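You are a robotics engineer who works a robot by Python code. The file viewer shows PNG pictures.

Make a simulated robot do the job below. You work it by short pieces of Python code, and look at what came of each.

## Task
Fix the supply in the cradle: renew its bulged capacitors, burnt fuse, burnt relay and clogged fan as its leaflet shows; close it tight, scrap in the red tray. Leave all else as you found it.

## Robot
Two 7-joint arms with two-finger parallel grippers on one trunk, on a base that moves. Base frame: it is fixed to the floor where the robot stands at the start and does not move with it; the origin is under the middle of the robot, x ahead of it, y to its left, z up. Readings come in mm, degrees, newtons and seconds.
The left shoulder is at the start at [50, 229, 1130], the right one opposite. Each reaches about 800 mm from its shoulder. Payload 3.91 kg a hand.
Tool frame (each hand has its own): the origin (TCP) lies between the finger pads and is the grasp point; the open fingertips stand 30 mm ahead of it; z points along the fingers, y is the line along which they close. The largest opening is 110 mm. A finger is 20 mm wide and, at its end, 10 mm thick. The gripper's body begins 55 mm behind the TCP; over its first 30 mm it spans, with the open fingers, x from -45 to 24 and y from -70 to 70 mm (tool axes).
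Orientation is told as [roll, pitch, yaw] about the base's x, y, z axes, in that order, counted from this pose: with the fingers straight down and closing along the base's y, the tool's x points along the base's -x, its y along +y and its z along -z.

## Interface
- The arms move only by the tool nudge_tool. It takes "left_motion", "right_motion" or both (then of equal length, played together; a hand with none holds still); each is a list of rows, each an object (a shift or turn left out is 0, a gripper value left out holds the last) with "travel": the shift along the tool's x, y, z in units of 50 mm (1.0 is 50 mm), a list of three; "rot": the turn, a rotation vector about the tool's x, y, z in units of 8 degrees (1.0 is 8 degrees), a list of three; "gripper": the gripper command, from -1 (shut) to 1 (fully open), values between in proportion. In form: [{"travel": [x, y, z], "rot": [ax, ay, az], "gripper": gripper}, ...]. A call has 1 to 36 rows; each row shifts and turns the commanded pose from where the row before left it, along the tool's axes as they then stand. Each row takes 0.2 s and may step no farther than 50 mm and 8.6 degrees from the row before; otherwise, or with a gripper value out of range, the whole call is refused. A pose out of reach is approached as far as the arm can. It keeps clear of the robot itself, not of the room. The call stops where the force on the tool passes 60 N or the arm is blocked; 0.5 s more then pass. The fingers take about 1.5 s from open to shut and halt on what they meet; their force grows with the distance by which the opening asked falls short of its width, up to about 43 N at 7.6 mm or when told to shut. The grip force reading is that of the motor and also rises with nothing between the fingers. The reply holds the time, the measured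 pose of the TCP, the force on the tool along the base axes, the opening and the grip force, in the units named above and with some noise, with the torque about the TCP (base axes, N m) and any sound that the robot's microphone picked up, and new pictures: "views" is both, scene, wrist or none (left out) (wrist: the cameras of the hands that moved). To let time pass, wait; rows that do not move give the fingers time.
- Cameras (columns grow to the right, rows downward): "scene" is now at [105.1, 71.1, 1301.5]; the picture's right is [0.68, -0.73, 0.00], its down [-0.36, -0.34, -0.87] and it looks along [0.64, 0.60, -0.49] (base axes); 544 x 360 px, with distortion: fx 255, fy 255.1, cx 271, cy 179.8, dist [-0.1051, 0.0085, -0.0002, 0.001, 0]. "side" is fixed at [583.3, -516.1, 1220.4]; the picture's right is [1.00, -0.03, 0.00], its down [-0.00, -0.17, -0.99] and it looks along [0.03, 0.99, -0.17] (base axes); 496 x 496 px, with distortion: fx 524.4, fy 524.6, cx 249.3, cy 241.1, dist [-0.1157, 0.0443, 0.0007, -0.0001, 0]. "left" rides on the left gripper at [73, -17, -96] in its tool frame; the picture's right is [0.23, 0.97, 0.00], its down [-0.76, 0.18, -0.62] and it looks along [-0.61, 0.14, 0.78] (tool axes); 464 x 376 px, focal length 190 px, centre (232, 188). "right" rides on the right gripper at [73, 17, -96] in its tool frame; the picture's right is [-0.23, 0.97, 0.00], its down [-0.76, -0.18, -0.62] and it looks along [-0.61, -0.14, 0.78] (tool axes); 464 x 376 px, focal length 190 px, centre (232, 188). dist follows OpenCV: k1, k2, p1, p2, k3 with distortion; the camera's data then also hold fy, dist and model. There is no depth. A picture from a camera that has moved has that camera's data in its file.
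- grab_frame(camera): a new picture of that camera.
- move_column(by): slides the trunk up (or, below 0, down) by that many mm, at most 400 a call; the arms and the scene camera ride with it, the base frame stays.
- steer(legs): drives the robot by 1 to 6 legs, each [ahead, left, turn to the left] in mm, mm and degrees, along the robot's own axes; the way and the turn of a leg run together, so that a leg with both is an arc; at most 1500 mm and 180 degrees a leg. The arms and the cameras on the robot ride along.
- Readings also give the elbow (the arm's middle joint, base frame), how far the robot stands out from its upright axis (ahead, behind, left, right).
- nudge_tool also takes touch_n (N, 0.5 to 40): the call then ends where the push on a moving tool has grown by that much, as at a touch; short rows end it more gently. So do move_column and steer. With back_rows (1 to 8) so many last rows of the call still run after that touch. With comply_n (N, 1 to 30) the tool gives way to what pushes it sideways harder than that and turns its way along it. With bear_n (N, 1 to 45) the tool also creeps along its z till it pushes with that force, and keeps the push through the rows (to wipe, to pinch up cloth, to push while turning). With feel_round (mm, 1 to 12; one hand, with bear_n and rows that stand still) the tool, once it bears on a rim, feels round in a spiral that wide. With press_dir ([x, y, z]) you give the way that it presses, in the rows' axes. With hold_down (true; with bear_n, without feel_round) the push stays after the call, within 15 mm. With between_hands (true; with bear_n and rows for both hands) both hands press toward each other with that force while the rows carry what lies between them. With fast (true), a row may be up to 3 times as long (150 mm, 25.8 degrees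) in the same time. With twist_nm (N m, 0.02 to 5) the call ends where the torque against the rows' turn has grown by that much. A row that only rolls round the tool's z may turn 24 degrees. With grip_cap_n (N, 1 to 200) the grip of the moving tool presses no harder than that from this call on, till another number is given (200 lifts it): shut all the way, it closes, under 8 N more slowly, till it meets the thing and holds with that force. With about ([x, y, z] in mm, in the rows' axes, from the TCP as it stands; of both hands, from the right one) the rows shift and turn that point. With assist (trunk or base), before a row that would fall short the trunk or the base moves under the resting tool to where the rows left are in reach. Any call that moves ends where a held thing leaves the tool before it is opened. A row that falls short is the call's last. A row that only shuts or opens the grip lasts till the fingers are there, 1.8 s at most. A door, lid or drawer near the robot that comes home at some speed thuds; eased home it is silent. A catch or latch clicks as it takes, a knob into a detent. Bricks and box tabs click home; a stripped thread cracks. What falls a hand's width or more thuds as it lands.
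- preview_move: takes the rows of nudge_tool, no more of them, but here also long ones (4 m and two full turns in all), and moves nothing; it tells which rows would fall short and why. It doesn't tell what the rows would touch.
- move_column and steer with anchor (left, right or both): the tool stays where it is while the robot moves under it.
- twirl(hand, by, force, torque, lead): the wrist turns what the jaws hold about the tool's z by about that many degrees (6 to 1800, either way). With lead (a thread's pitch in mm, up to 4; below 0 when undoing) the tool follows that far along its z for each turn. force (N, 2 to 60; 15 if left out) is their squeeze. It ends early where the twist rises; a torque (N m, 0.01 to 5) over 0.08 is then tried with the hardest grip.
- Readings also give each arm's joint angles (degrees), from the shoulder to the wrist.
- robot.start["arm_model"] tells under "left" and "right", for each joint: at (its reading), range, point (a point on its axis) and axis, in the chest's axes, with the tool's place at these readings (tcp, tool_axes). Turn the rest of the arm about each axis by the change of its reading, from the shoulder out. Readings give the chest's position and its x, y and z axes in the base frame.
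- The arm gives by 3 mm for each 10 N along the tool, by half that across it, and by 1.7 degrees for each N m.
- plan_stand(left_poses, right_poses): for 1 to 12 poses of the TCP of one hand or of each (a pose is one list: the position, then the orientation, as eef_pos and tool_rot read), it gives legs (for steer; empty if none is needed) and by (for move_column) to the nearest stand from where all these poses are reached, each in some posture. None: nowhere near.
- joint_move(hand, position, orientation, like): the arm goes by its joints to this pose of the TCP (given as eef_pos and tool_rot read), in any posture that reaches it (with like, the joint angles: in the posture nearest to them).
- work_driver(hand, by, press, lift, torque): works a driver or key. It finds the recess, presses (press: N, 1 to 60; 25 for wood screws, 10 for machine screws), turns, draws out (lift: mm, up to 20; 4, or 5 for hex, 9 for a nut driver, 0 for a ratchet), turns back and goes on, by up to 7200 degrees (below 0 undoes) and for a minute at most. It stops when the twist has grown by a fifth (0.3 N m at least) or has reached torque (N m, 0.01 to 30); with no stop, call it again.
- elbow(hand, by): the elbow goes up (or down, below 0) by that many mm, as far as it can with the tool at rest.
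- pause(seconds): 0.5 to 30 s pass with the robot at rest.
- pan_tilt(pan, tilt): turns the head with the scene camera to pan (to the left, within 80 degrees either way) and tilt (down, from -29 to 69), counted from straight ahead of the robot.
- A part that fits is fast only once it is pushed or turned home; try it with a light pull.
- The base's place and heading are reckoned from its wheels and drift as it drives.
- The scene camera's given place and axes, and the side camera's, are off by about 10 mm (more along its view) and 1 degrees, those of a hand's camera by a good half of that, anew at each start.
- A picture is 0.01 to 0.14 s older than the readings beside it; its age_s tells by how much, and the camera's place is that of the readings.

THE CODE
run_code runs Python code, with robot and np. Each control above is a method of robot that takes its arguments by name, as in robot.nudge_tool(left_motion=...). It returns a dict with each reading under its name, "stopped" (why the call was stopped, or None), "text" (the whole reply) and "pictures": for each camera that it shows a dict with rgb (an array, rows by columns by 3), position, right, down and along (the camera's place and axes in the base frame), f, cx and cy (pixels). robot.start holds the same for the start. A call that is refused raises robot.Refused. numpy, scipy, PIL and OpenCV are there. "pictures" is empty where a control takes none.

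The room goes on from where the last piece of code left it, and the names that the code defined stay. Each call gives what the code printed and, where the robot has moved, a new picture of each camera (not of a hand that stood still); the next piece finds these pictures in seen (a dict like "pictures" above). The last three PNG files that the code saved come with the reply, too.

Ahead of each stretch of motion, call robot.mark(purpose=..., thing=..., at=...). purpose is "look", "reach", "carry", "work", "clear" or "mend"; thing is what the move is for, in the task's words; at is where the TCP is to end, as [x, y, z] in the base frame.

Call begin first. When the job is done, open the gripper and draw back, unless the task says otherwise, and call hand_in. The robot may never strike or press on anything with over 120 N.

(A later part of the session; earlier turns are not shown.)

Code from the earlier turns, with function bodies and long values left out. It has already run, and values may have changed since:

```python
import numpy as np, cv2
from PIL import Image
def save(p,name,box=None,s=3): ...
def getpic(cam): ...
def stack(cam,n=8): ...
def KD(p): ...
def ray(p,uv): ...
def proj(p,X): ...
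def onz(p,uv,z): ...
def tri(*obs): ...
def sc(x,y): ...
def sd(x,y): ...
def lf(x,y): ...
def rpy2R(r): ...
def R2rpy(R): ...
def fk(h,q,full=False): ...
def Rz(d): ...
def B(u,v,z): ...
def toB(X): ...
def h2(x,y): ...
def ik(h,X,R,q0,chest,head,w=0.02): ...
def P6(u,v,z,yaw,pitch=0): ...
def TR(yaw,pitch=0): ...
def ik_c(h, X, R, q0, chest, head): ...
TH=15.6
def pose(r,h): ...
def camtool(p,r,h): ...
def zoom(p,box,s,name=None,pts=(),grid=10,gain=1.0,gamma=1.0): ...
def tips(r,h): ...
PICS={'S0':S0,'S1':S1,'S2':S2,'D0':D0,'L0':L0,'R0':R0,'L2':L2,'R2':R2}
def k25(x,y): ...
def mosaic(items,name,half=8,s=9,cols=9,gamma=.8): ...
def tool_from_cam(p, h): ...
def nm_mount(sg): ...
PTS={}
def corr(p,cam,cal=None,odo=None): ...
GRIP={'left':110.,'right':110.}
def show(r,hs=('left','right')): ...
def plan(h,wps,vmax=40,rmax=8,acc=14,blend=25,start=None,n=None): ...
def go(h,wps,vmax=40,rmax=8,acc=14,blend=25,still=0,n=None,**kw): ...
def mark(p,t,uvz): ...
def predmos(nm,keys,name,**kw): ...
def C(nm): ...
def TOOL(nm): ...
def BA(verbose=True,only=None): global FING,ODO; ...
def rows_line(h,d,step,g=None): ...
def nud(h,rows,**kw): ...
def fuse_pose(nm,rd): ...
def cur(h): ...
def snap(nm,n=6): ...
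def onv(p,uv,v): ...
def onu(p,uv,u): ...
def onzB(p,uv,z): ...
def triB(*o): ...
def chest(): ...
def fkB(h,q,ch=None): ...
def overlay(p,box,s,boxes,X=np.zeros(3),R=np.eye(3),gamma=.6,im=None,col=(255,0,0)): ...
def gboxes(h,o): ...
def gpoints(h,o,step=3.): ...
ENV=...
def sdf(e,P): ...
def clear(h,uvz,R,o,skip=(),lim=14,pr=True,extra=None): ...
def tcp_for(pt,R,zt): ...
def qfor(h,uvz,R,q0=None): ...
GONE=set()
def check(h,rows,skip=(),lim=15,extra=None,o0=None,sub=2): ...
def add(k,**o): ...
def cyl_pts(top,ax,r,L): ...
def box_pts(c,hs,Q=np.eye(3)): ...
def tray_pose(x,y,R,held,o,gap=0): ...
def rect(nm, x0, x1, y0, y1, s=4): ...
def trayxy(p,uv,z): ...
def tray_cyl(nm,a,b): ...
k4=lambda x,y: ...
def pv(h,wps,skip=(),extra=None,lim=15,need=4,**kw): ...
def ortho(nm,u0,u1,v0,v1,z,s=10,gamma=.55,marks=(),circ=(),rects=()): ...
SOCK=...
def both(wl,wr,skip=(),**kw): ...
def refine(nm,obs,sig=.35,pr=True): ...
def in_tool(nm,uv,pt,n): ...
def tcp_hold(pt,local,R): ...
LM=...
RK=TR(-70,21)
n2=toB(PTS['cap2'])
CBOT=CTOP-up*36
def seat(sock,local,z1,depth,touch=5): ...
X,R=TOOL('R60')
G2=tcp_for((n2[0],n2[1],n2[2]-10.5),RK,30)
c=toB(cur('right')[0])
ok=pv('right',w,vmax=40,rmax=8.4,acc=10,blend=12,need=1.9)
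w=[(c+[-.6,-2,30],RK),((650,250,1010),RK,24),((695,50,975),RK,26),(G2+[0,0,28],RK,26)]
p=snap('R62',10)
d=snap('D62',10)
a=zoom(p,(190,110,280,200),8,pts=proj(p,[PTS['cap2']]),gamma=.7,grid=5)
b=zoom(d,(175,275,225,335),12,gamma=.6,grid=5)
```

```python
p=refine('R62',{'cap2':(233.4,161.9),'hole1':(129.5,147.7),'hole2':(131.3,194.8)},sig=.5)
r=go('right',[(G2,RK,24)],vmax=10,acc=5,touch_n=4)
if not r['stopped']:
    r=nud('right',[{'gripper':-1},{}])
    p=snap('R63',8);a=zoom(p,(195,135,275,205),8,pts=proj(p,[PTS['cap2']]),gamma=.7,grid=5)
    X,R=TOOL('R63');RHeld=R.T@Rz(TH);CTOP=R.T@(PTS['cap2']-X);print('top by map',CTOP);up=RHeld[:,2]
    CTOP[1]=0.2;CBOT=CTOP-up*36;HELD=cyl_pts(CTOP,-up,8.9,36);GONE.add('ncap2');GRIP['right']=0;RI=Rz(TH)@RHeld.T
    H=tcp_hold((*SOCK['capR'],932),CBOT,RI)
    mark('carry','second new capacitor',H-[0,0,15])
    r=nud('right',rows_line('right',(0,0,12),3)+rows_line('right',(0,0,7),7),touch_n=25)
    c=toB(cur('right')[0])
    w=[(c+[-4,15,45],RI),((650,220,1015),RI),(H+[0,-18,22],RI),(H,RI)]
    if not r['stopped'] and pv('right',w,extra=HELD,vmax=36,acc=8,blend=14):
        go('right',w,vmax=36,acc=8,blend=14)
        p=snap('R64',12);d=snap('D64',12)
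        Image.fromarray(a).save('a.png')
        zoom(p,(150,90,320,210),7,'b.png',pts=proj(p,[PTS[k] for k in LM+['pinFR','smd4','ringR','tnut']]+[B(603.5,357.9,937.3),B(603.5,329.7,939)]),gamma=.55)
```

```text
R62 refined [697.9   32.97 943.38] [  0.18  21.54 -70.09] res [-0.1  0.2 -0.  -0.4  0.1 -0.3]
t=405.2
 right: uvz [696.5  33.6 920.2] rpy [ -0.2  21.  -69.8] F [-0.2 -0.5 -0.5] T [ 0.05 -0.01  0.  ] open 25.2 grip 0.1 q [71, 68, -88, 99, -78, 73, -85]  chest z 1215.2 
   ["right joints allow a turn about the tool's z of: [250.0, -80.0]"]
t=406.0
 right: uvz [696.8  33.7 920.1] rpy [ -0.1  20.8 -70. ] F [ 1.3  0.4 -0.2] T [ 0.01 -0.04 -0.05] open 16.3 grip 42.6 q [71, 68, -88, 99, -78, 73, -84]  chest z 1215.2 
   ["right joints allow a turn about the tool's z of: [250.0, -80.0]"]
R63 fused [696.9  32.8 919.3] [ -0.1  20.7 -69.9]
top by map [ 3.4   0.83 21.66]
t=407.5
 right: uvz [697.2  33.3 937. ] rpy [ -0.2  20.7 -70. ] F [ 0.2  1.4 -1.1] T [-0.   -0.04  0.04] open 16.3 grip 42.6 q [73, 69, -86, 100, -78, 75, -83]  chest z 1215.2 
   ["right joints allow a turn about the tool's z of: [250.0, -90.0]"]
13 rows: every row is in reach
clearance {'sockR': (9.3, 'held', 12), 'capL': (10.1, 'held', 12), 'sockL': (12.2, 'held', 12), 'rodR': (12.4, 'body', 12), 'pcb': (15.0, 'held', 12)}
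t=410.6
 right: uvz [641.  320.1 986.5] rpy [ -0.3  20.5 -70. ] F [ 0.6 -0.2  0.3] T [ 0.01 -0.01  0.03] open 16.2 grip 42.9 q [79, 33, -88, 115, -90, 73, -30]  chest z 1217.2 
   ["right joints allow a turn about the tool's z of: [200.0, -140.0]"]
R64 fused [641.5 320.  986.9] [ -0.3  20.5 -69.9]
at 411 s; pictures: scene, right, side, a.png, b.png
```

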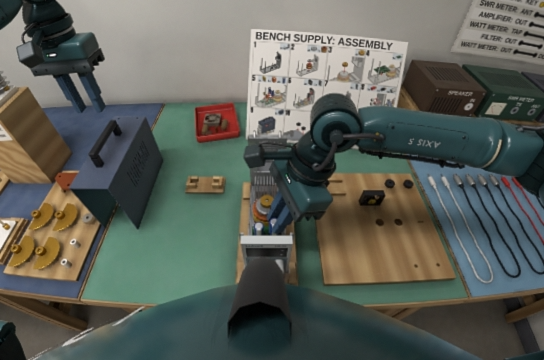

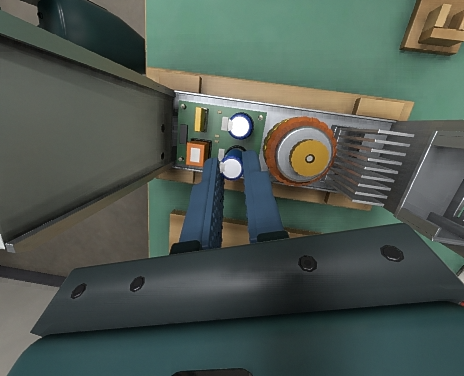

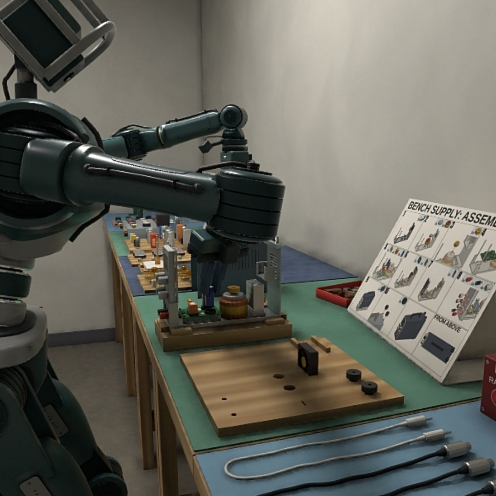

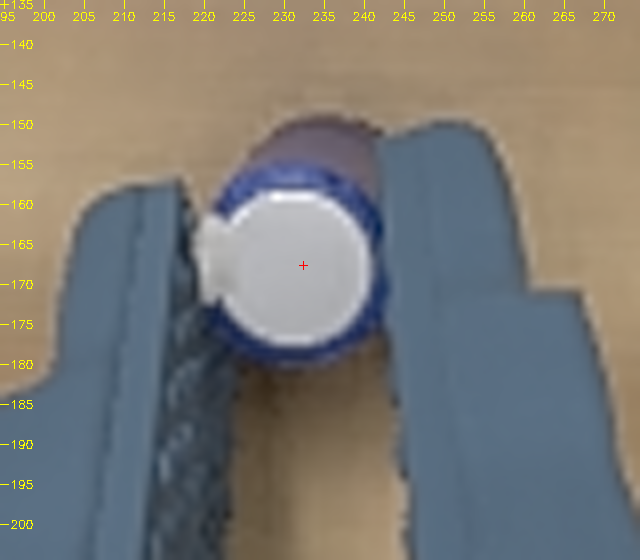

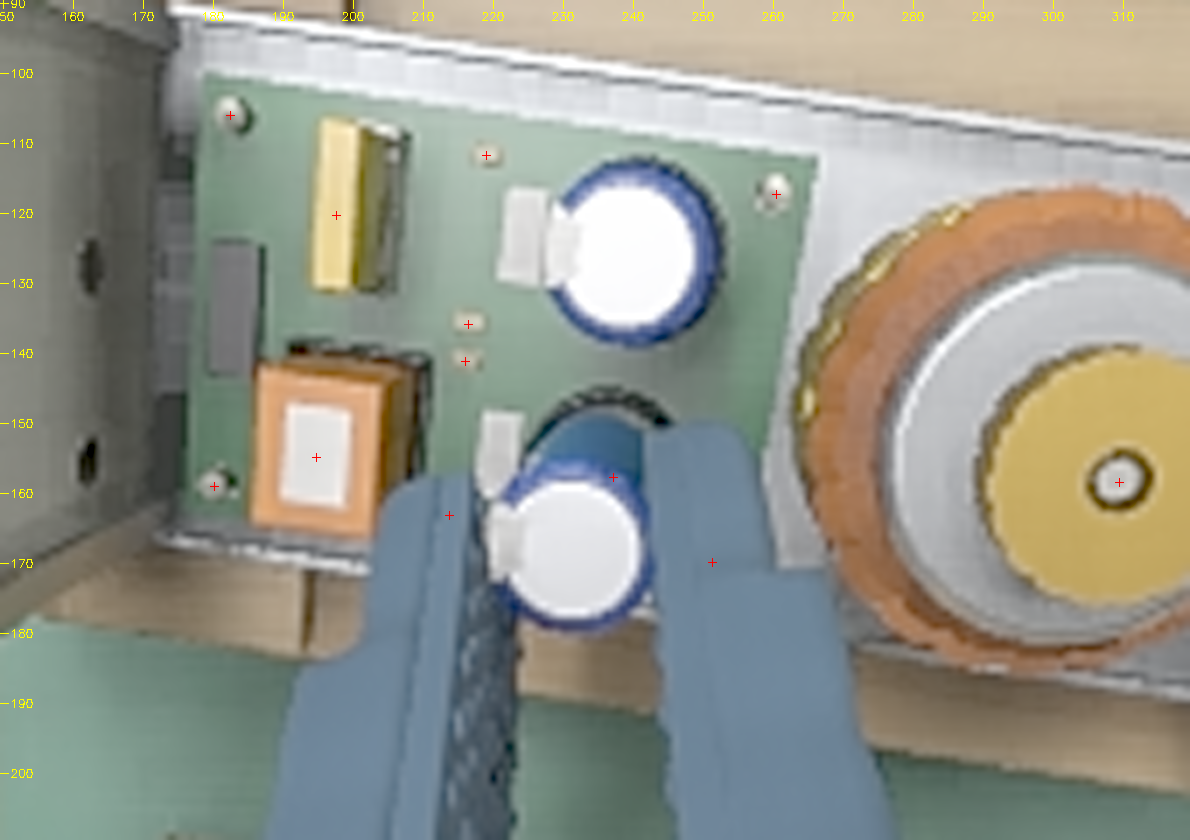

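```python
print(cur('right'))
print(CTOP,CBOT,SOCK)
print(GONE)
print({k:v for k,v in ENV.items()})
```

```text
(array([531.78, 480.73, 986.93]), array([[-0.55,  0.81, -0.21],
       [ 0.76,  0.59,  0.28],
       [ 0.35, -0.  , -0.94]]))
[ 3.4   0.2  21.66] [-9.33  0.24 55.33] {'fuse': array([603.5, 357.7]), 'relay': array([603.5, 329.7]), 'capL': array([639.1, 357.7]), 'capR': array([639.1, 329.7])}
{'capR', 'fan', 'ncap2', 'nfuse', 'ncap1', 'nrelay'}
{'panel': ('b', 556, 567.5, 307.5, 378, 900, 1049), 'rodR': ('b', 567, 571.5, 306.5, 311.5, 900, 1049), 'rodL': ('b', 567, 571.5, 375, 380.5, 900, 1049), 'lowfront': ('b', 552, 570.5, 303, 384, 895, 950), 'knobs': ('b', 535, 556, 312, 374, 910, 1000), 'pcb': ('b', 578, 658, 311, 376, 900, 917), 'chassis': ('b', 552, 784, 303, 384, 885, 903), 'cradle': ('b', 535, 802, 288, 398, 858, 895), 'capL': ('c', 638.8, 357.7, 9, 916, 953), 'capR': ('c', 639.1, 329.7, 9, 916, 953), 'relay': ('b', 596, 611, 320, 339.5, 916, 939.2), 'fuse': ('b', 600.9, 606.1, 348.3, 367.5, 916, 937.5), 'trafo': ('c', 691.7, 343.8, 30.3, 900, 939), 'washer': ('c', 692, 343.5, 22, 900, 949), 'tnut': ('c', 692, 343.5, 13.5, 900, 961), 'sink': ('b', 727, 750, 318, 369.5, 900, 967), 'fan': ('b', 754, 769.5, 319.3, 369.5, 977, 1026), 'pocket': ('b', 750.5, 780, 315, 373.5, 974, 1004), 'rear': ('b', 779, 784, 305, 382, 895, 1047), 'flange': ('b', 771, 784, 306, 381, 1042, 1048), 'studR': ('c', 776, 320, 3, 1047, 1063), 'studL': ('c', 776, 368, 3, 1047, 1063), 'table': ('b', 535, 1250, -1000, 1500, 800, 858.5), 'board': ('b', 559, 845, -42, 234, 858, 873), 'stand': ('b', 782, 835, 450, 548, 858, 890), 'cover': ('b', 676, 900, 633, 717, 858, 1010), 'handle': ('b', 731, 840, 667, 683, 1010, 1047), 'ncap1': ('c', np.float64(693.4672917856008), np.float64(88.37187783401625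), 9, 872, 900.3), 'ncap2': ('c', np.float64(693.960175779059), np.float64(43.29420656309851), 9, 872, 900.3), 'nfan': ('b', 741, 758, 73, 124, 872, 912), 'nrelay': ('b', np.float64(589.066299220388), np.float64(604.4662992203881), np.float64(165.32980562803087), np.float64(184.72980562803085), 872, 895.6), 'nfuse': ('b', 691.6, 696.8, -20.8, -1.8, 872, 887.4), 'nut1': ('c', 800.6, 34.8, 12.5, 872, 886), 'nut2': ('c', 800.4, -14.7, 12.5, 872, 886), 'rails': ('b', 766, 818, 154, 216, 872, 882), 'trayN': ('o', array([[ 0.97, -0.23,  0.  ],
       [ 0.23,  0.97,  0.  ],
       [ 0.  ,  0.  ,  1.  ]]), array([985.95, 490.26, 870.  ]), array([ 2.  , 62.37, 12.5 ])), 'trayF': ('o', array([[ 0.97, -0.23,  0.  ],
       [ 0.23,  0.97,  0.  ],
       [ 0.  ,  0.  ,  1.  ]]), array([1137.05,  525.84,  870.  ]), array([ 2.  , 62.37, 12.5 ])), 'trayL': ('o', array([[ 0.97, -0.23,  0.  ],
       [ 0.23,  0.97,  0.  ],
       [ 0.  ,  0.  ,  1.  ]]), array([1047.66,  566.81,  870.  ]), array([79.62,  2.  , 12.5 ])), 'trayR': ('o', array([[ 0.97, -0.23,  0.  ],
       [ 0.23,  0.97,  0.  ],
       [ 0.  ,  0.  ,  1.  ]]), array([1075.34,  449.29,  870.  ]), array([79.62,  2.  , 12.5 ])), 'trayB': ('o', array([[ 0.97, -0.23,  0.  ],
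       [ 0.23,  0.97,  0.  ],
       [ 0.  ,  0.  ,  1.  ]]), array([1061.5 ,  508.05,  860.  ]), array([79.62, 62.37,  2.  ])), 'leaflet': ('o', array([[ 0.12,  0.5 ,  0.86],
       [ 0.99, -0.06, -0.1 ],
       [ 0.  ,  0.86, -0.51]]), array([1039.75,  190.11,  993.22]), array([211.16, 151.29,   3.  ])), 'holder': ('b', 598.8, 608.2, 347, 368.5, 916, 924.7), 'rsock': ('b', 594, 613, 318.2, 341.2, 916, 922), 'sockL': ('c', 639.4, 357.7, 11.2, 916, 922.7), 'sockR': ('c', 639.4, 329.7, 11.2, 916, 922.7), 'scrap1': ('o', array([[-1.  ,  0.03,  0.  ],
       [-0.03, -1.  , -0.  ],
       [-0.  ,  0.  ,  1.  ]]), array([1044.36,  478.33,  872.  ]), array([20. ,  8.5,  8. ])), 'scrap2': ('o', array([[-1.  ,  0.06,  0.  ],
       [-0.06, -1.  , -0.  ],
       [-0.  ,  0.  ,  1.  ]]), array([1015.49,  539.85,  872.  ]), array([20. ,  8.5,  8. ]))}
at 411 s; pictures: none, as the robot has not moved
```

```python
refine('R64',{'smd1':(219,111.6),'smd2':(216.6,135.6),'smd3':(216.2,140.8),'pinFL':(182.4,105.8),'pinRL':(260.3,117),'pinFR':(180,158.7),'tnut':(309.5,158)})
p,R=cur('right')
print('bottom now',toB(p+R@CBOT).round(1),'top',toB(p+R@CTOP).round(1))
print('RI',R2rpy(Rz(-TH)@RI))
tgt=tcp_hold((*SOCK['capR'],925),CBOT,RI);print(tgt)
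```

```text
R64 refined [641.48 319.81 987.  ] [ -0.26  20.48 -69.89] res [ 0.  -0.1 -0.1  0.1 -0.2  0.1  0.1 -0.1  0.2 -0.   0.1  0.1 -0.1  0. ]
bottom now [637.8 329.8 931.9] top [637.9 329.9 967.9]
RI [ -0.07  20.71 -69.85]
[642.67 319.47 980.05]
at 411 s; pictures: none, as the robot has not moved
```

```python
mark('work','new capacitor (right socket)',tcp_hold((*SOCK['capR'],916.9),CBOT,RI))
r=seat(SOCK['capR'],CBOT,925,12)
print(r['text'])
p,R=cur('right');print('bottom',toB(p+R@CBOT).round(1))
```

```text
t=413.5 STOPPED: stopped in row 12 (right hand): the force on the tool changed by as much as was asked; the commanded pose now lies on the row's line, as far along as the tool got
 right: uvz [642.2 319.1 976.8] rpy [ -0.2  21.1 -69.8] F [-0.3 -1.2  0.6] T [-0.02  0.05 -0.01] open 16.2 grip 43.1 q [77, 33, -88, 114, -91, 72, -31]  chest z 1217.2 
   ["right joints allow a turn about the tool's z of: [200.0, -140.0]", "stopped in row 12 (right hand): the force on the tool changed by as much as was asked; the commanded pose now lies on the row's line, as far along as the tool got"]
time: 413.5
left_eef_pos: [578.1, 861.5, 1133.1]
left_tool_rot: [0.2, 0.1, 15.7]
left_force: [-0.3, 0.1, -0.2]
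left_torque: [0.0, 0.03, -0.02]
left_opening: 30.2
left_finger_force: 0.0
left_joint angles: [100.0, 54.2, -85.3, 85.6, 94.9, -103.3, 32.4]
left_elbow: [292.6, 927.8, 1254.0]
right_eef_pos: [532.7, 480.0, 976.8]
right_tool_rot: [-0.2, 21.1, -54.2]
right_force: [0.0, -1.2, 0.6]
right_torque: [-0.03, 0.04, -0.01]
right_opening: 16.2
right_finger_force: 43.1
right_joint angles: [77.4, 33.1, -88.1, 114.4, -90.9, 71.6, -30.9]
right_elbow: [590.9, 124.7, 1157.7]
right joints allow a turn about the tool's z of: [200.0, -140.0]
trunk travel left (down, up): [-437.0, 66.0]
robot x, y, heading: [183.5, 407.9, 15.6]
stands out: [548.0, 295.0, 531.0, 439.0]
chest position: [184.1, 408.0, 1217.2]
chest axes: [[0.9636, 0.2675, 0.0001], [-0.2675, 0.9636, 0.0001], [-0.0001, -0.0001, 1.0]]
head pan, tilt: [0.0, 50.1]
stopped in row 12 (right hand): the force on the tool changed by as much as was asked; the commanded pose now lies on the row's line, as far along as the tool got
bottom [638.3 329.6 921.8]
at 414 s; pictures: scene, right, side
```

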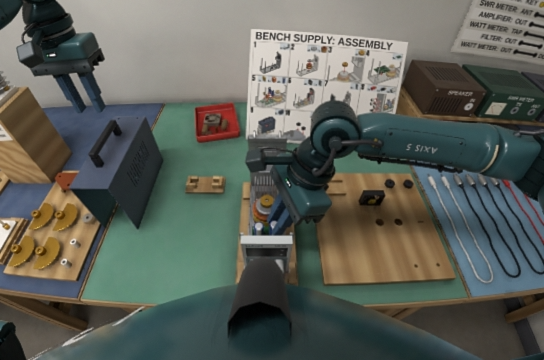

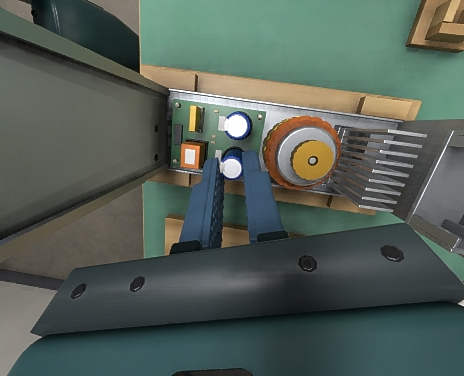

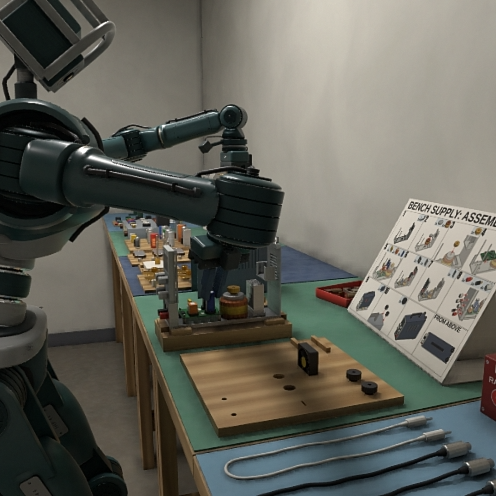

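```python
p=snap('R65',4);d=snap('D65',4)
names=['smd1','smd2','smd3','pinFL','pinRL','pinFR','tnut']
print({k:proj(p,PTS[k][None])[0].round(1) for k in names})
zoom(p,(165,85,325,205),6,'a.png',pts=[proj(p,PTS[k][None])[0] for k in names]) if False else None
```

```text
R65 fused [642.9 319.2 976.1] [ -0.1  21.  -69.8]
{'smd1': array([215.8, 110.5]), 'smd2': array([213.2, 136.2]), 'smd3': array([212.7, 141.7]), 'pinFL': array([176.9, 104.3]), 'pinRL': array([259.7, 116.4]), 'pinFR': array([174.7, 160.6]), 'tnut': array([312.5, 160. ])}
at 414 s; pictures: none, as the robot has not moved
```

```python
pts=[proj(p,PTS[k][None])[0] for k in names]
ring=[proj(p,B(639.1+11.2*np.cos(a),329.7+11.2*np.sin(a),922.7)[None])[0] for a in np.linspace(0,2*np.pi,12,endpoint=False)]
ring+=[proj(p,B(639.1+11.2*np.cos(a),357.7+11.2*np.sin(a),922.7)[None])[0] for a in np.linspace(0,2*np.pi,12,endpoint=False)]
zoom(p,(165,90,285,200),8,'a.png',pts=pts+ring,gamma=.7)
zoom(p,(165,90,285,200),8,'b.png',gamma=.7)
zoom(d,(165,260,260,335),10,'c.png',gamma=.7)
```

```text
at 414 s; pictures: a.png, b.png, c.png
```

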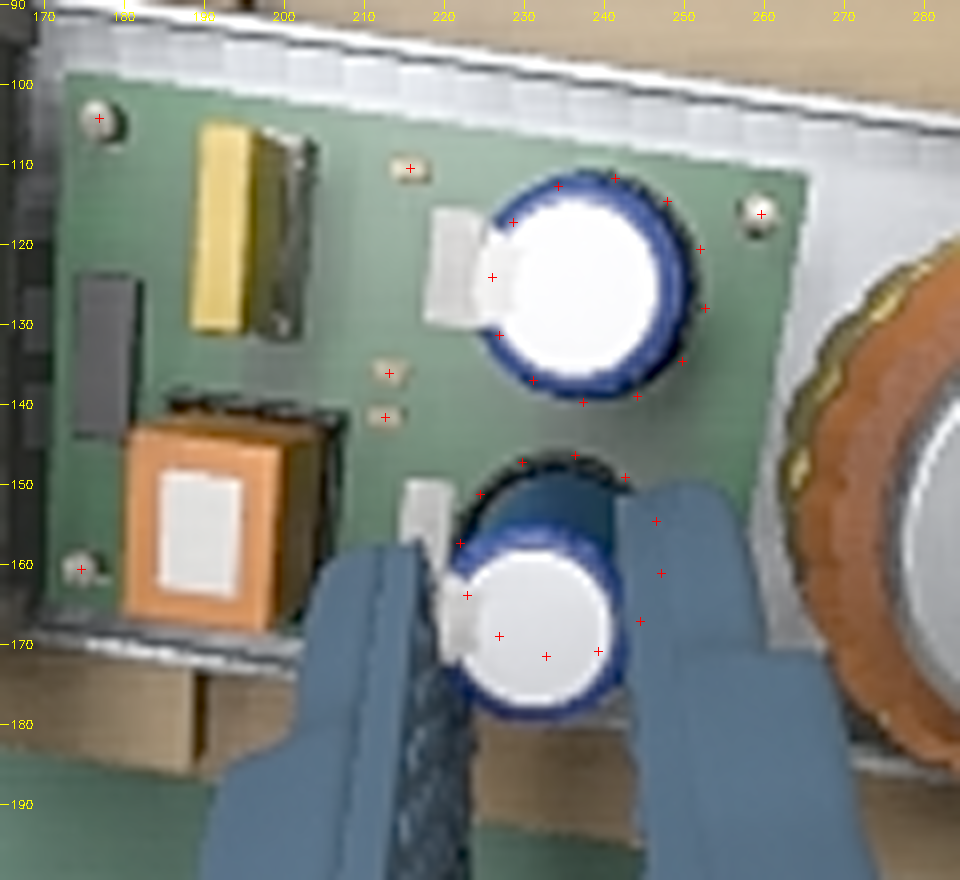

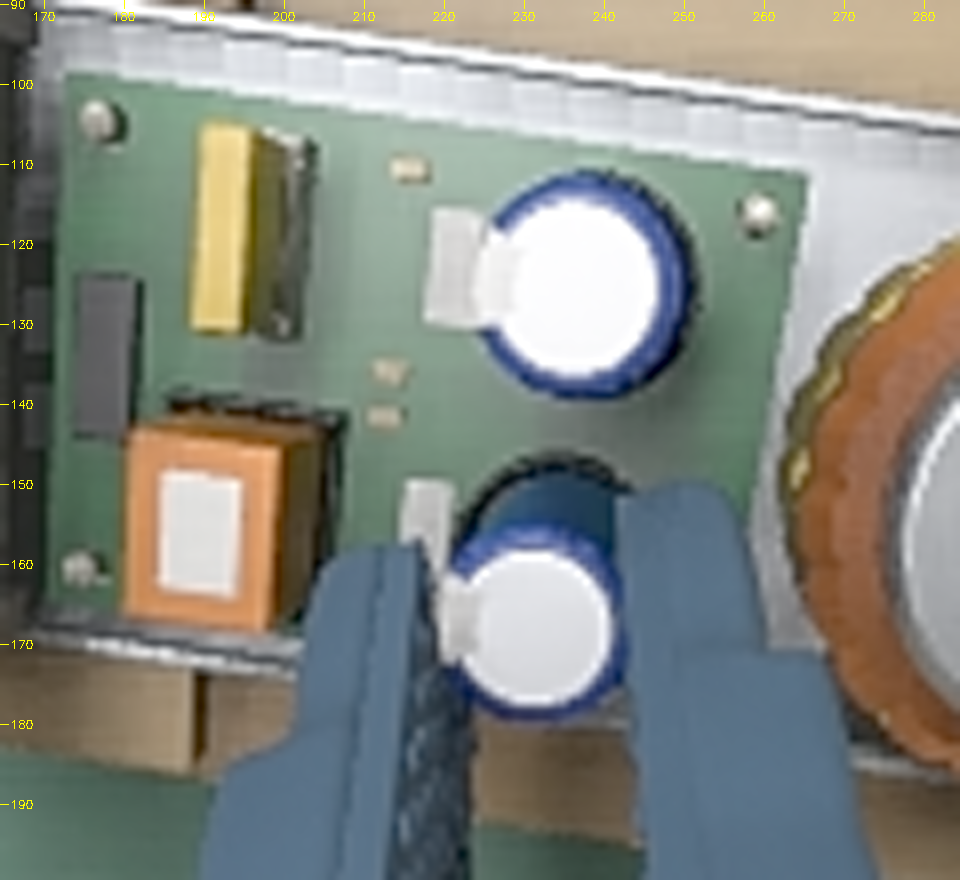

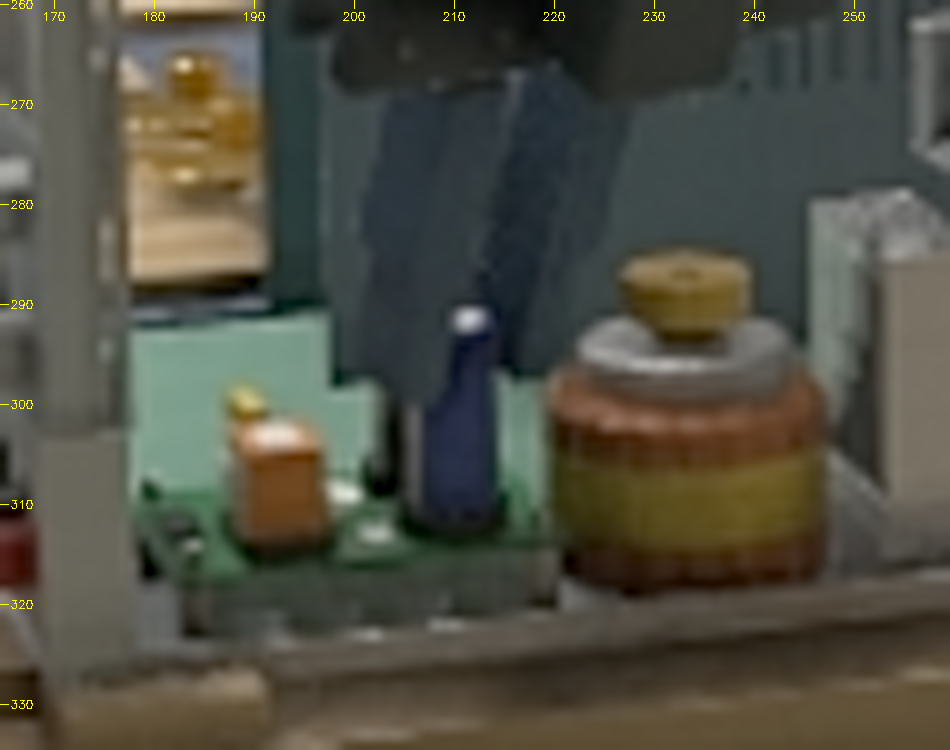

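```python
p_,R_=cur('right');print('bottom',toB(p_+R_@CBOT).round(1))
r=nud('right',rows_line('right',(0,0,-7),0.8),touch_n=11)
print([l for l in r['text'].split('\n') if 'sound' in l or 'snap' in l or 'heard' in l])
p=snap('R66',4)
p_,R_=cur('right');print('bottom',toB(p_+R_@CBOT).round(1))
zoom(p,(165,90,285,200),8,'b.png',gamma=.7)
```

```text
bottom [639.1 329.7 921.1]
t=415.4 STOPPED: stopped in row 7 (right hand): the force on the tool changed by as much as was asked; the commanded pose now lies on the row's line, as far along as the tool got
 right: uvz [643.6 320.1 975.8] rpy [ -0.4  21.3 -69.7] F [-2.  -0.6  0.7] T [-0.05  0.11  0.03] open 16.2 grip 43.1 q [77, 33, -88, 114, -90, 72, -32]  chest z 1217.1 
   ["right joints allow a turn about the tool's z of: [200.0, -140.0]", "stopped in row 7 (right hand): the force on the tool changed by as much as was asked; the commanded pose now lies on the row's line, as far along as the tool got"]
[]
R66 fused [643.  319.6 975.6] [ -0.4  21.3 -69.7]
bottom [638.9 330.3 920.7]
at 415 s; pictures: scene, side, b.png
```

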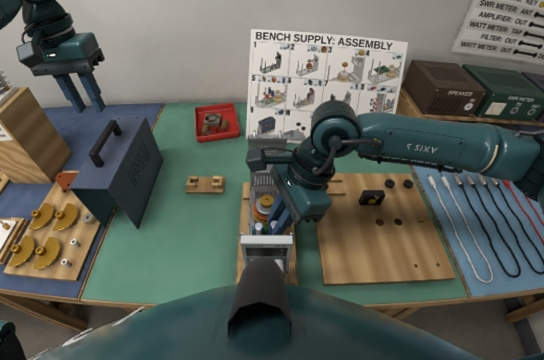

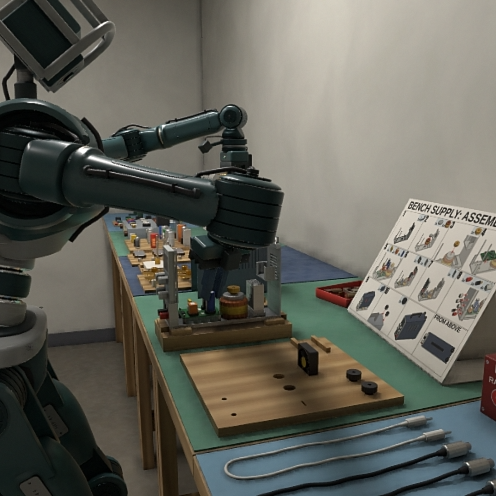

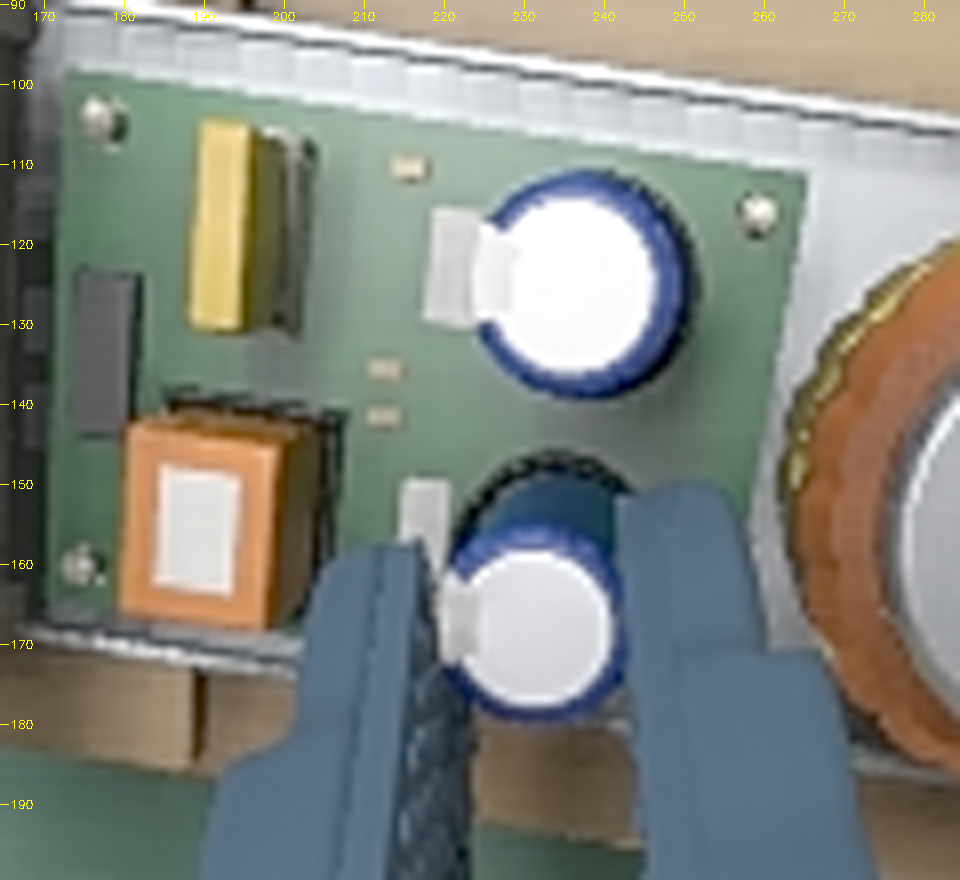

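```python
p=snap('R67',10);d=snap('D67',10)
p_,R_=cur('right');print('bottom',toB(p_+R_@CBOT).round(1),'top',toB(p_+R_@CTOP).round(1))
print(clear('right',toB(p_),R_,16.2) if True else '')
def circ(c,r,n=24): return np.array([B(c[0]+r*np.cos(a),c[1]+r*np.sin(a),c[2]) for a in np.linspace(0,2*np.pi,n,endpoint=False)])
pts=list(proj(p,circ((639.1,329.7,922.7),11.2)))+list(proj(p,circ(toB(p_+R_@CBOT)+[0,0,2],9)))
zoom(p,(208,135,258,185),18,'a.png',pts=pts,gamma=.6,grid=5)
zoom(p,(208,135,258,185),18,'b.png',gamma=.5,grid=5)
pts=list(proj(d,circ((639.1,329.7,922.7),11.2,12)))+list(proj(d,circ((639.1,329.7,916.5),11.2,12)))
zoom(d,(192,283,228,321),24,'c.png',gamma=.5,grid=5,pts=pts)
```

```text
R67 fused [643.  319.6 975.6] [ -0.4  21.3 -69.7]
bottom [638.9 330.3 920.7] top [639.2 330.  956.7]
{'trafo': (7.6, 'tip'), 'capL': (7.9, 'tip'), 'rodR': (13.4, 'body'), 'relay': (13.7, 'tip')}
{'rodR': (13.4, 'body'), 'capL': (7.9, 'tip'), 'relay': (13.7, 'tip'), 'trafo': (7.6, 'tip')}
at 415 s; pictures: a.png, b.png, c.png
```

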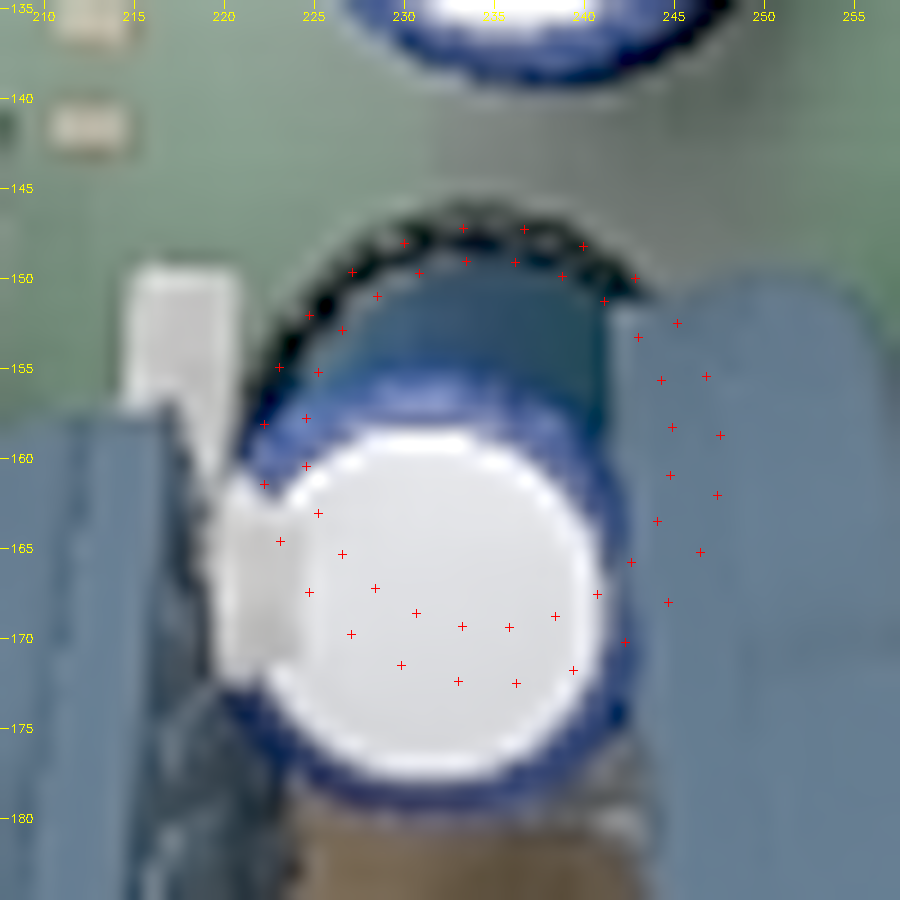

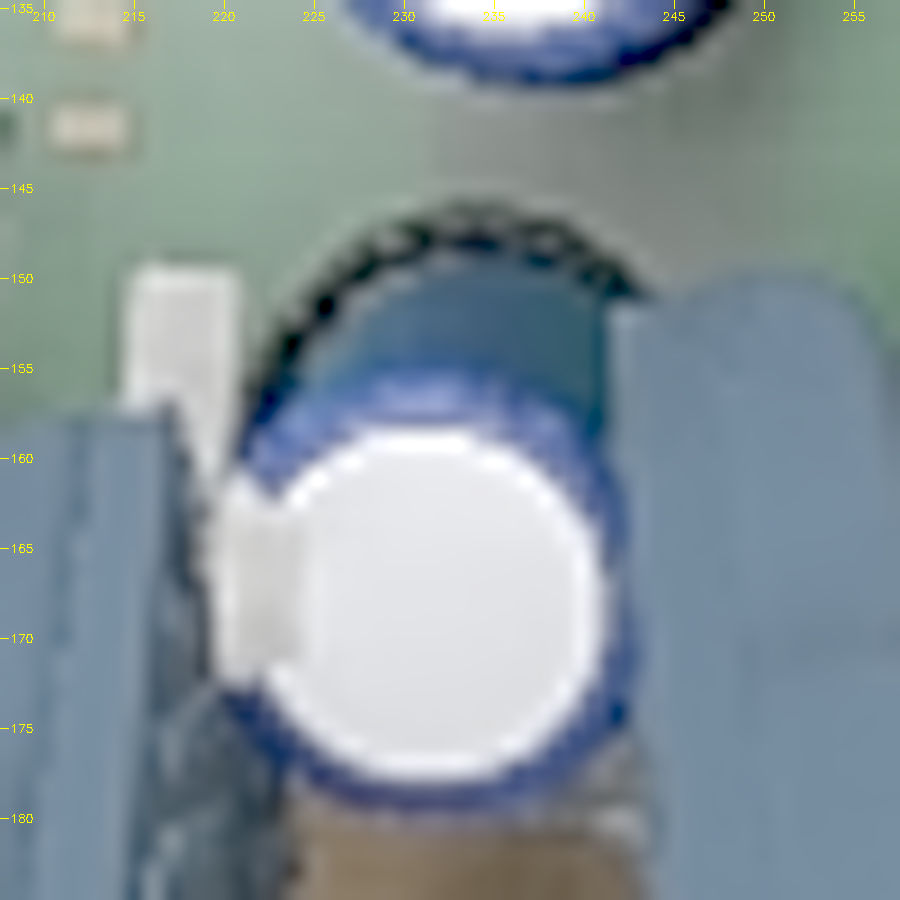

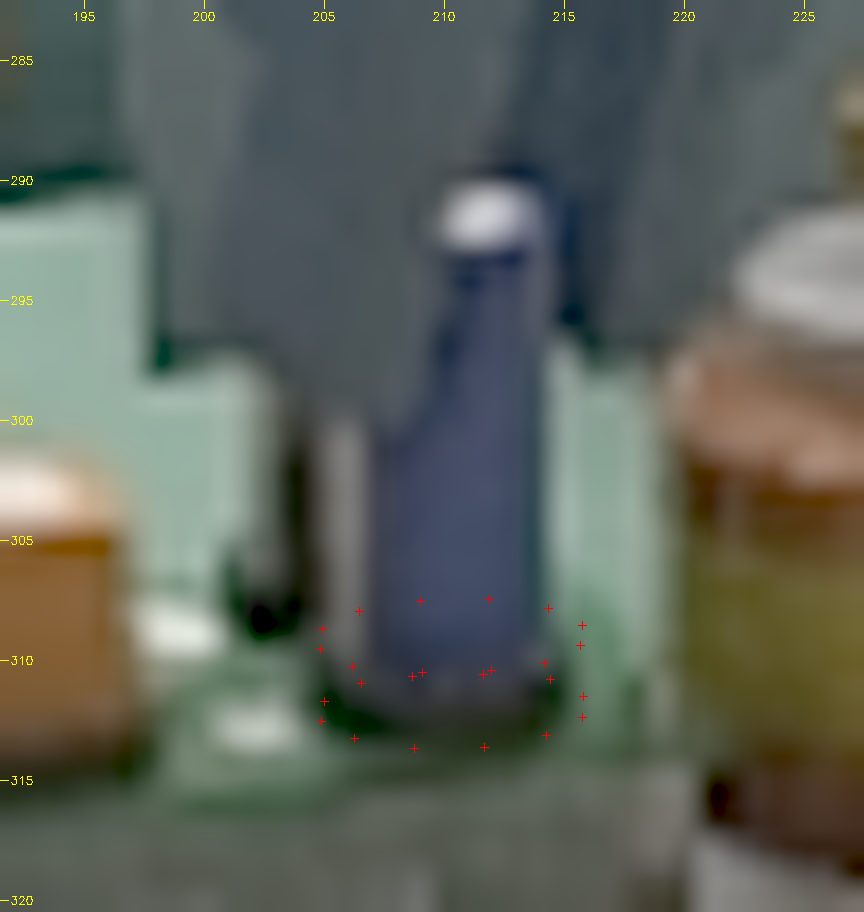

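```python
for nm,uv,z in (('Rtop',(231.3,168.2),956.7),('Rstripe_a',(224.5,162.2),956.7),('Rstripe_b',(223.8,172),956.7),('Ltop',(236.2,125.3),952.7),('Lstripe_a',(229,118.8),952.7),('Lstripe_b',(228.2,130),952.7)):
    print(nm,onzB(p,uv,z).round(1))
print([k for k in PICS if k[0]=='R'][-14:])
ims=[]
for nm in ('R59','R60','R61','R62','R63','R64'):
    if nm in PICS:
        q=C(nm);print(nm,toB(TOOL(nm)[0]).round(1),proj(q,B(639.1,329.7,922.7)[None]).round(1),proj(q,B(639.1,357.7,922.7)[None]).round(1))
```

```text
Rtop [639.  329.7 956.7]
Rstripe_a [633.7 333.2 956.7]
Rstripe_b [634.1 326.1 956.7]
Ltop [638.  358.7 952.7]
Lstripe_a [632.5 362.2 952.7]
Lstripe_b [633.  354.9 952.7]
['R54', 'R55', 'R56', 'R57', 'R58', 'R59', 'R60', 'R61', 'R62', 'R63', 'R64', 'R65', 'R66', 'R67']
R59 [642.1 348.9 971. ] [[230.7 192.6]] [[234.9 162.3]]
R60 [641.  349.5 970.3] [[231.5 193.9]] [[235.8 163.5]]
R61 [641.8 348.7 968.4] [[230.7 193.2]] [[234.9 162.4]]
R62 [697.9  33.  943.4] [[ 162.7 -959.7]] [[  164.9 -1339.9]]
R63 [696.9  32.8 919.3] [[   76.9 -2375.2]] [[   17.1 -4778.3]]
R64 [641.5 319.8 987. ] [[236.8 157.5]] [[241.3 126.2]]
at 415 s; pictures: none, as the robot has not moved
```

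```python
outs=[]
for nm in ('R48','R49','R50','R51','R52','R53','R54','R55','R56','R57','R58','R59','R60','R61'):
    if nm in PICS:
        q=C(nm);c=proj(q,B(639.1,329.7,922.7)[None])[0];print(nm,toB(TOOL(nm)[0]).round(1),c.round(1))
        if 30<c[0]<430 and 30<c[1]<340:
            x,y=int(c[0]),int(c[1])
            im=zoom(q,(x-20,y-20,x+20,y+20),8,None,pts=list(proj(q,circ((639.1,329.7,922.7),11.2,12)))+list(proj(q,circ((639.1,329.7,922.7),9,12))),gamma=.5,grid=0).copy()
            cv2.putText(im,nm,(5,15),0,.5,(255,255,0),1);outs.append(im)
while len(outs)%4: outs.append(np.zeros_like(outs[0]))
Image.fromarray(np.vstack([np.hstack(outs[i:i+4]) for i in range(0,len(outs),4)])).save('a.png')
```

```text
R48 [610.1 358.1 955.5] [265.1 110.2]
R49 [595.1 140.8 935.6] [ 247.7 -103.1]
R50 [599.3 160.6 910. ] [ 285.3 -139.3]
R51 [599.2 160.5 910. ] [ 285.6 -139.4]
R52 [604.7 313.4 966.5] [275.8 162.1]
R53 [604.2 315.3 955.3] [279.1 163.1]
R54 [603.2 315.  952.6] [280.5 162.2]
R55 [698.1  76.3 945.6] [ 159.4 -589.6]
R56 [697.5  80.2 917.8] [  107.2 -1069.1]
R57 [695.4  78.8 950.3] [ 177.7 -527.4]
R58 [643.2 350.1 980.3] [229.9 190.5]
R59 [642.1 348.9 971. ] [230.7 192.6]
R60 [641.  349.5 970.3] [231.5 193.9]
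R61 [641.8 348.7 968.4] [230.7 193.2]
at 415 s; pictures: a.png
```

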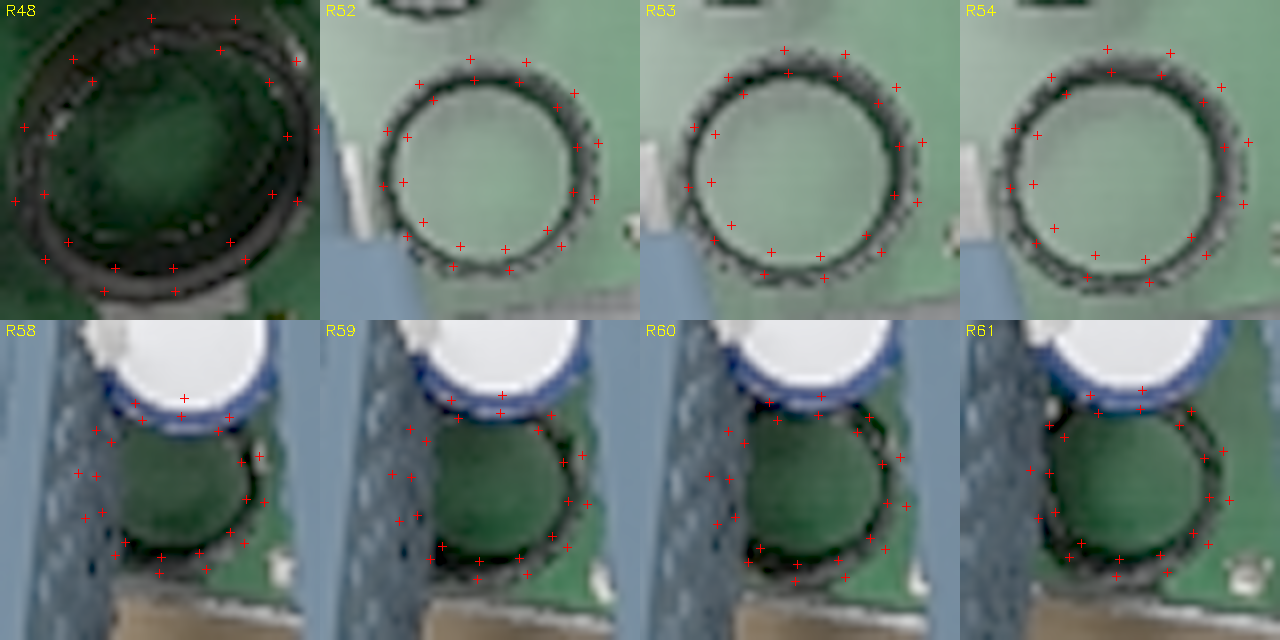

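```python
mark('work','new capacitor (right socket)',tcp_hold((638.6,329.2,916.9),CBOT,RI))
rows=rows_line('right',(-0.5,-1.1,0.4),2)+[{}]+rows_line('right',(0,0,-7.5),0.9)
r=nud('right',rows,touch_n=11)
print([l for l in r['text'].split('\n') if 'sound' in l or 'snap' in l or 'heard' in l])
p=snap('R68',4)
p_,R_=cur('right');print('bottom',toB(p_+R_@CBOT).round(1))
zoom(p,(165,90,285,200),8,'b.png',gamma=.7)
```

```text
t=417.7
 right: uvz [642.6 318.5 972. ] rpy [ -0.1  21.4 -69.6] F [-2.5  0.9  7.5] T [0.03 0.16 0.04] open 16.2 grip 43.1 q [77, 33, -88, 114, -91, 71, -32]  chest z 1216.7 
   ["right joints allow a turn about the tool's z of: [200.0, -140.0]", 'heard: snap']
['heard: snap']
R68 fused [642.2 318.1 971.3] [ -0.1  21.4 -69.5]
bottom [638.4 329.  916.4]
at 418 s; pictures: scene, right, side, b.png
```

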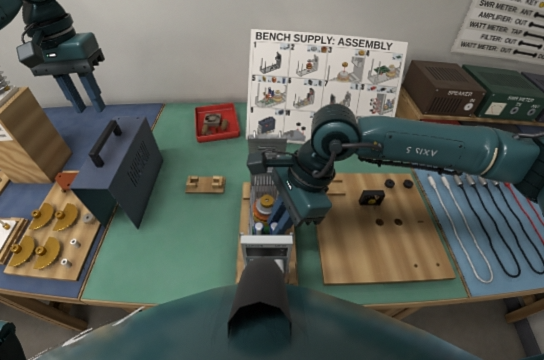

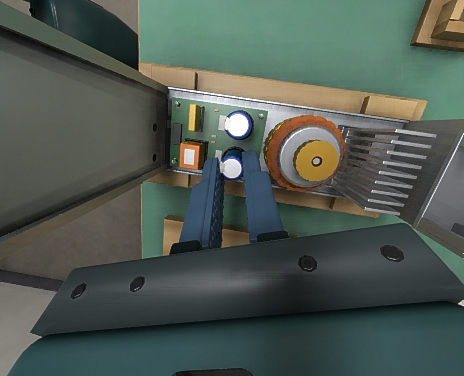

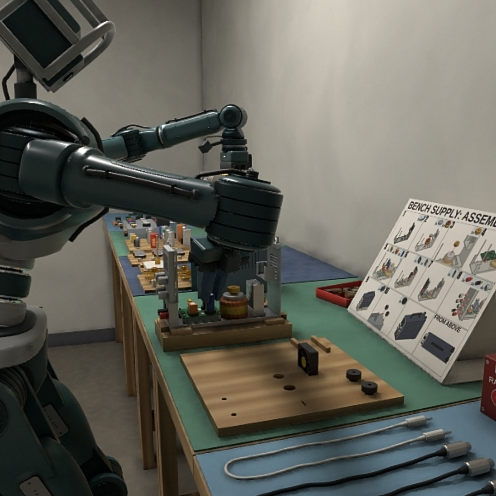

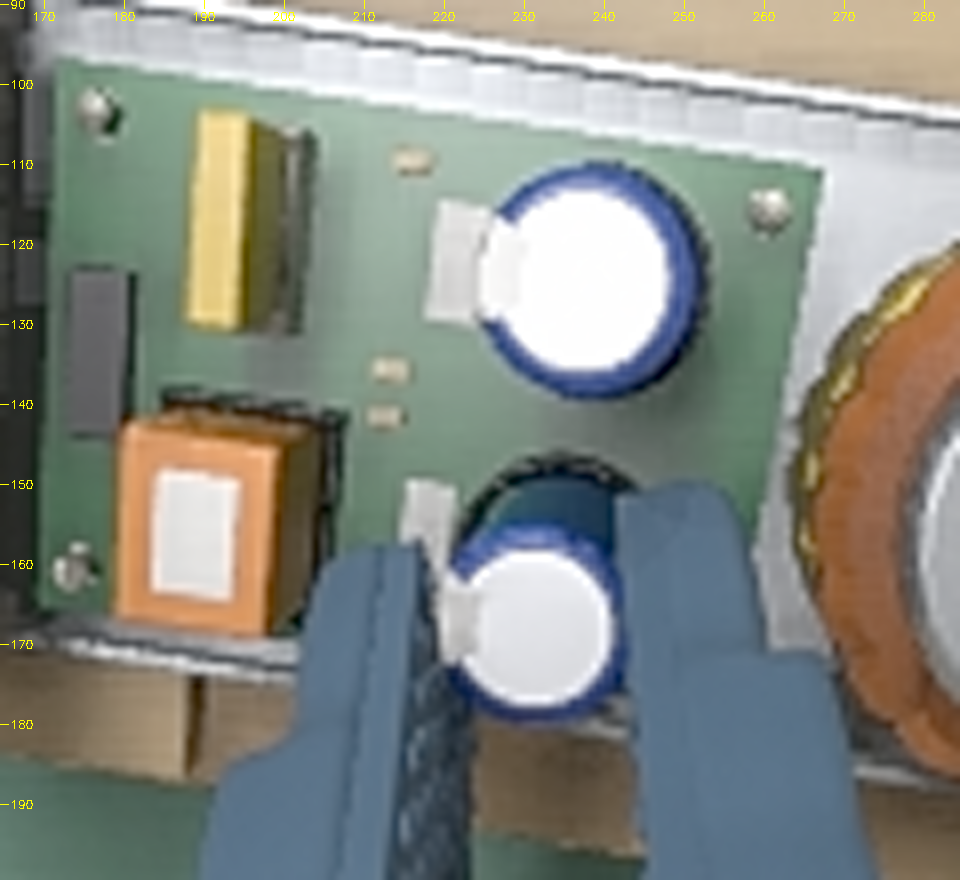

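```python
mark('clear','new capacitor (right socket)',(642,318,1003))
rows=rows_line('right',(-0.6,0.2,2.4),3)+[{'gripper':22/55-1}]+rows_line('right',(0,0,8),8)+rows_line('right',(0,0,24),12)
r=nud('right',rows)
GONE.discard('capR');GONE.discard('ncap1');GONE.add('ncap1')
p=snap('R69',4);d=snap('D69',4)
zoom(p,(165,90,285,200),8,'a.png',gamma=.7)
zoom(d,(165,260,260,335),10,'c.png',gamma=.7)
```

```text
t=419.3
 right: uvz [ 642.4  317.  1003.6] rpy [  0.2  21.  -69.8] F [-1.1 -0.6  0.4] T [-0.01  0.   -0.01] open 22.1 grip 0.0 q [80, 34, -86, 116, -88, 74, -30]  chest z 1217.4 
   ["right joints allow a turn about the tool's z of: [200.0, -140.0]"]
R69 fused [ 641.9  316.1 1003.7] [  0.2  21.  -69.7]
at 419 s; pictures: scene, right, side, a.png, c.png
```

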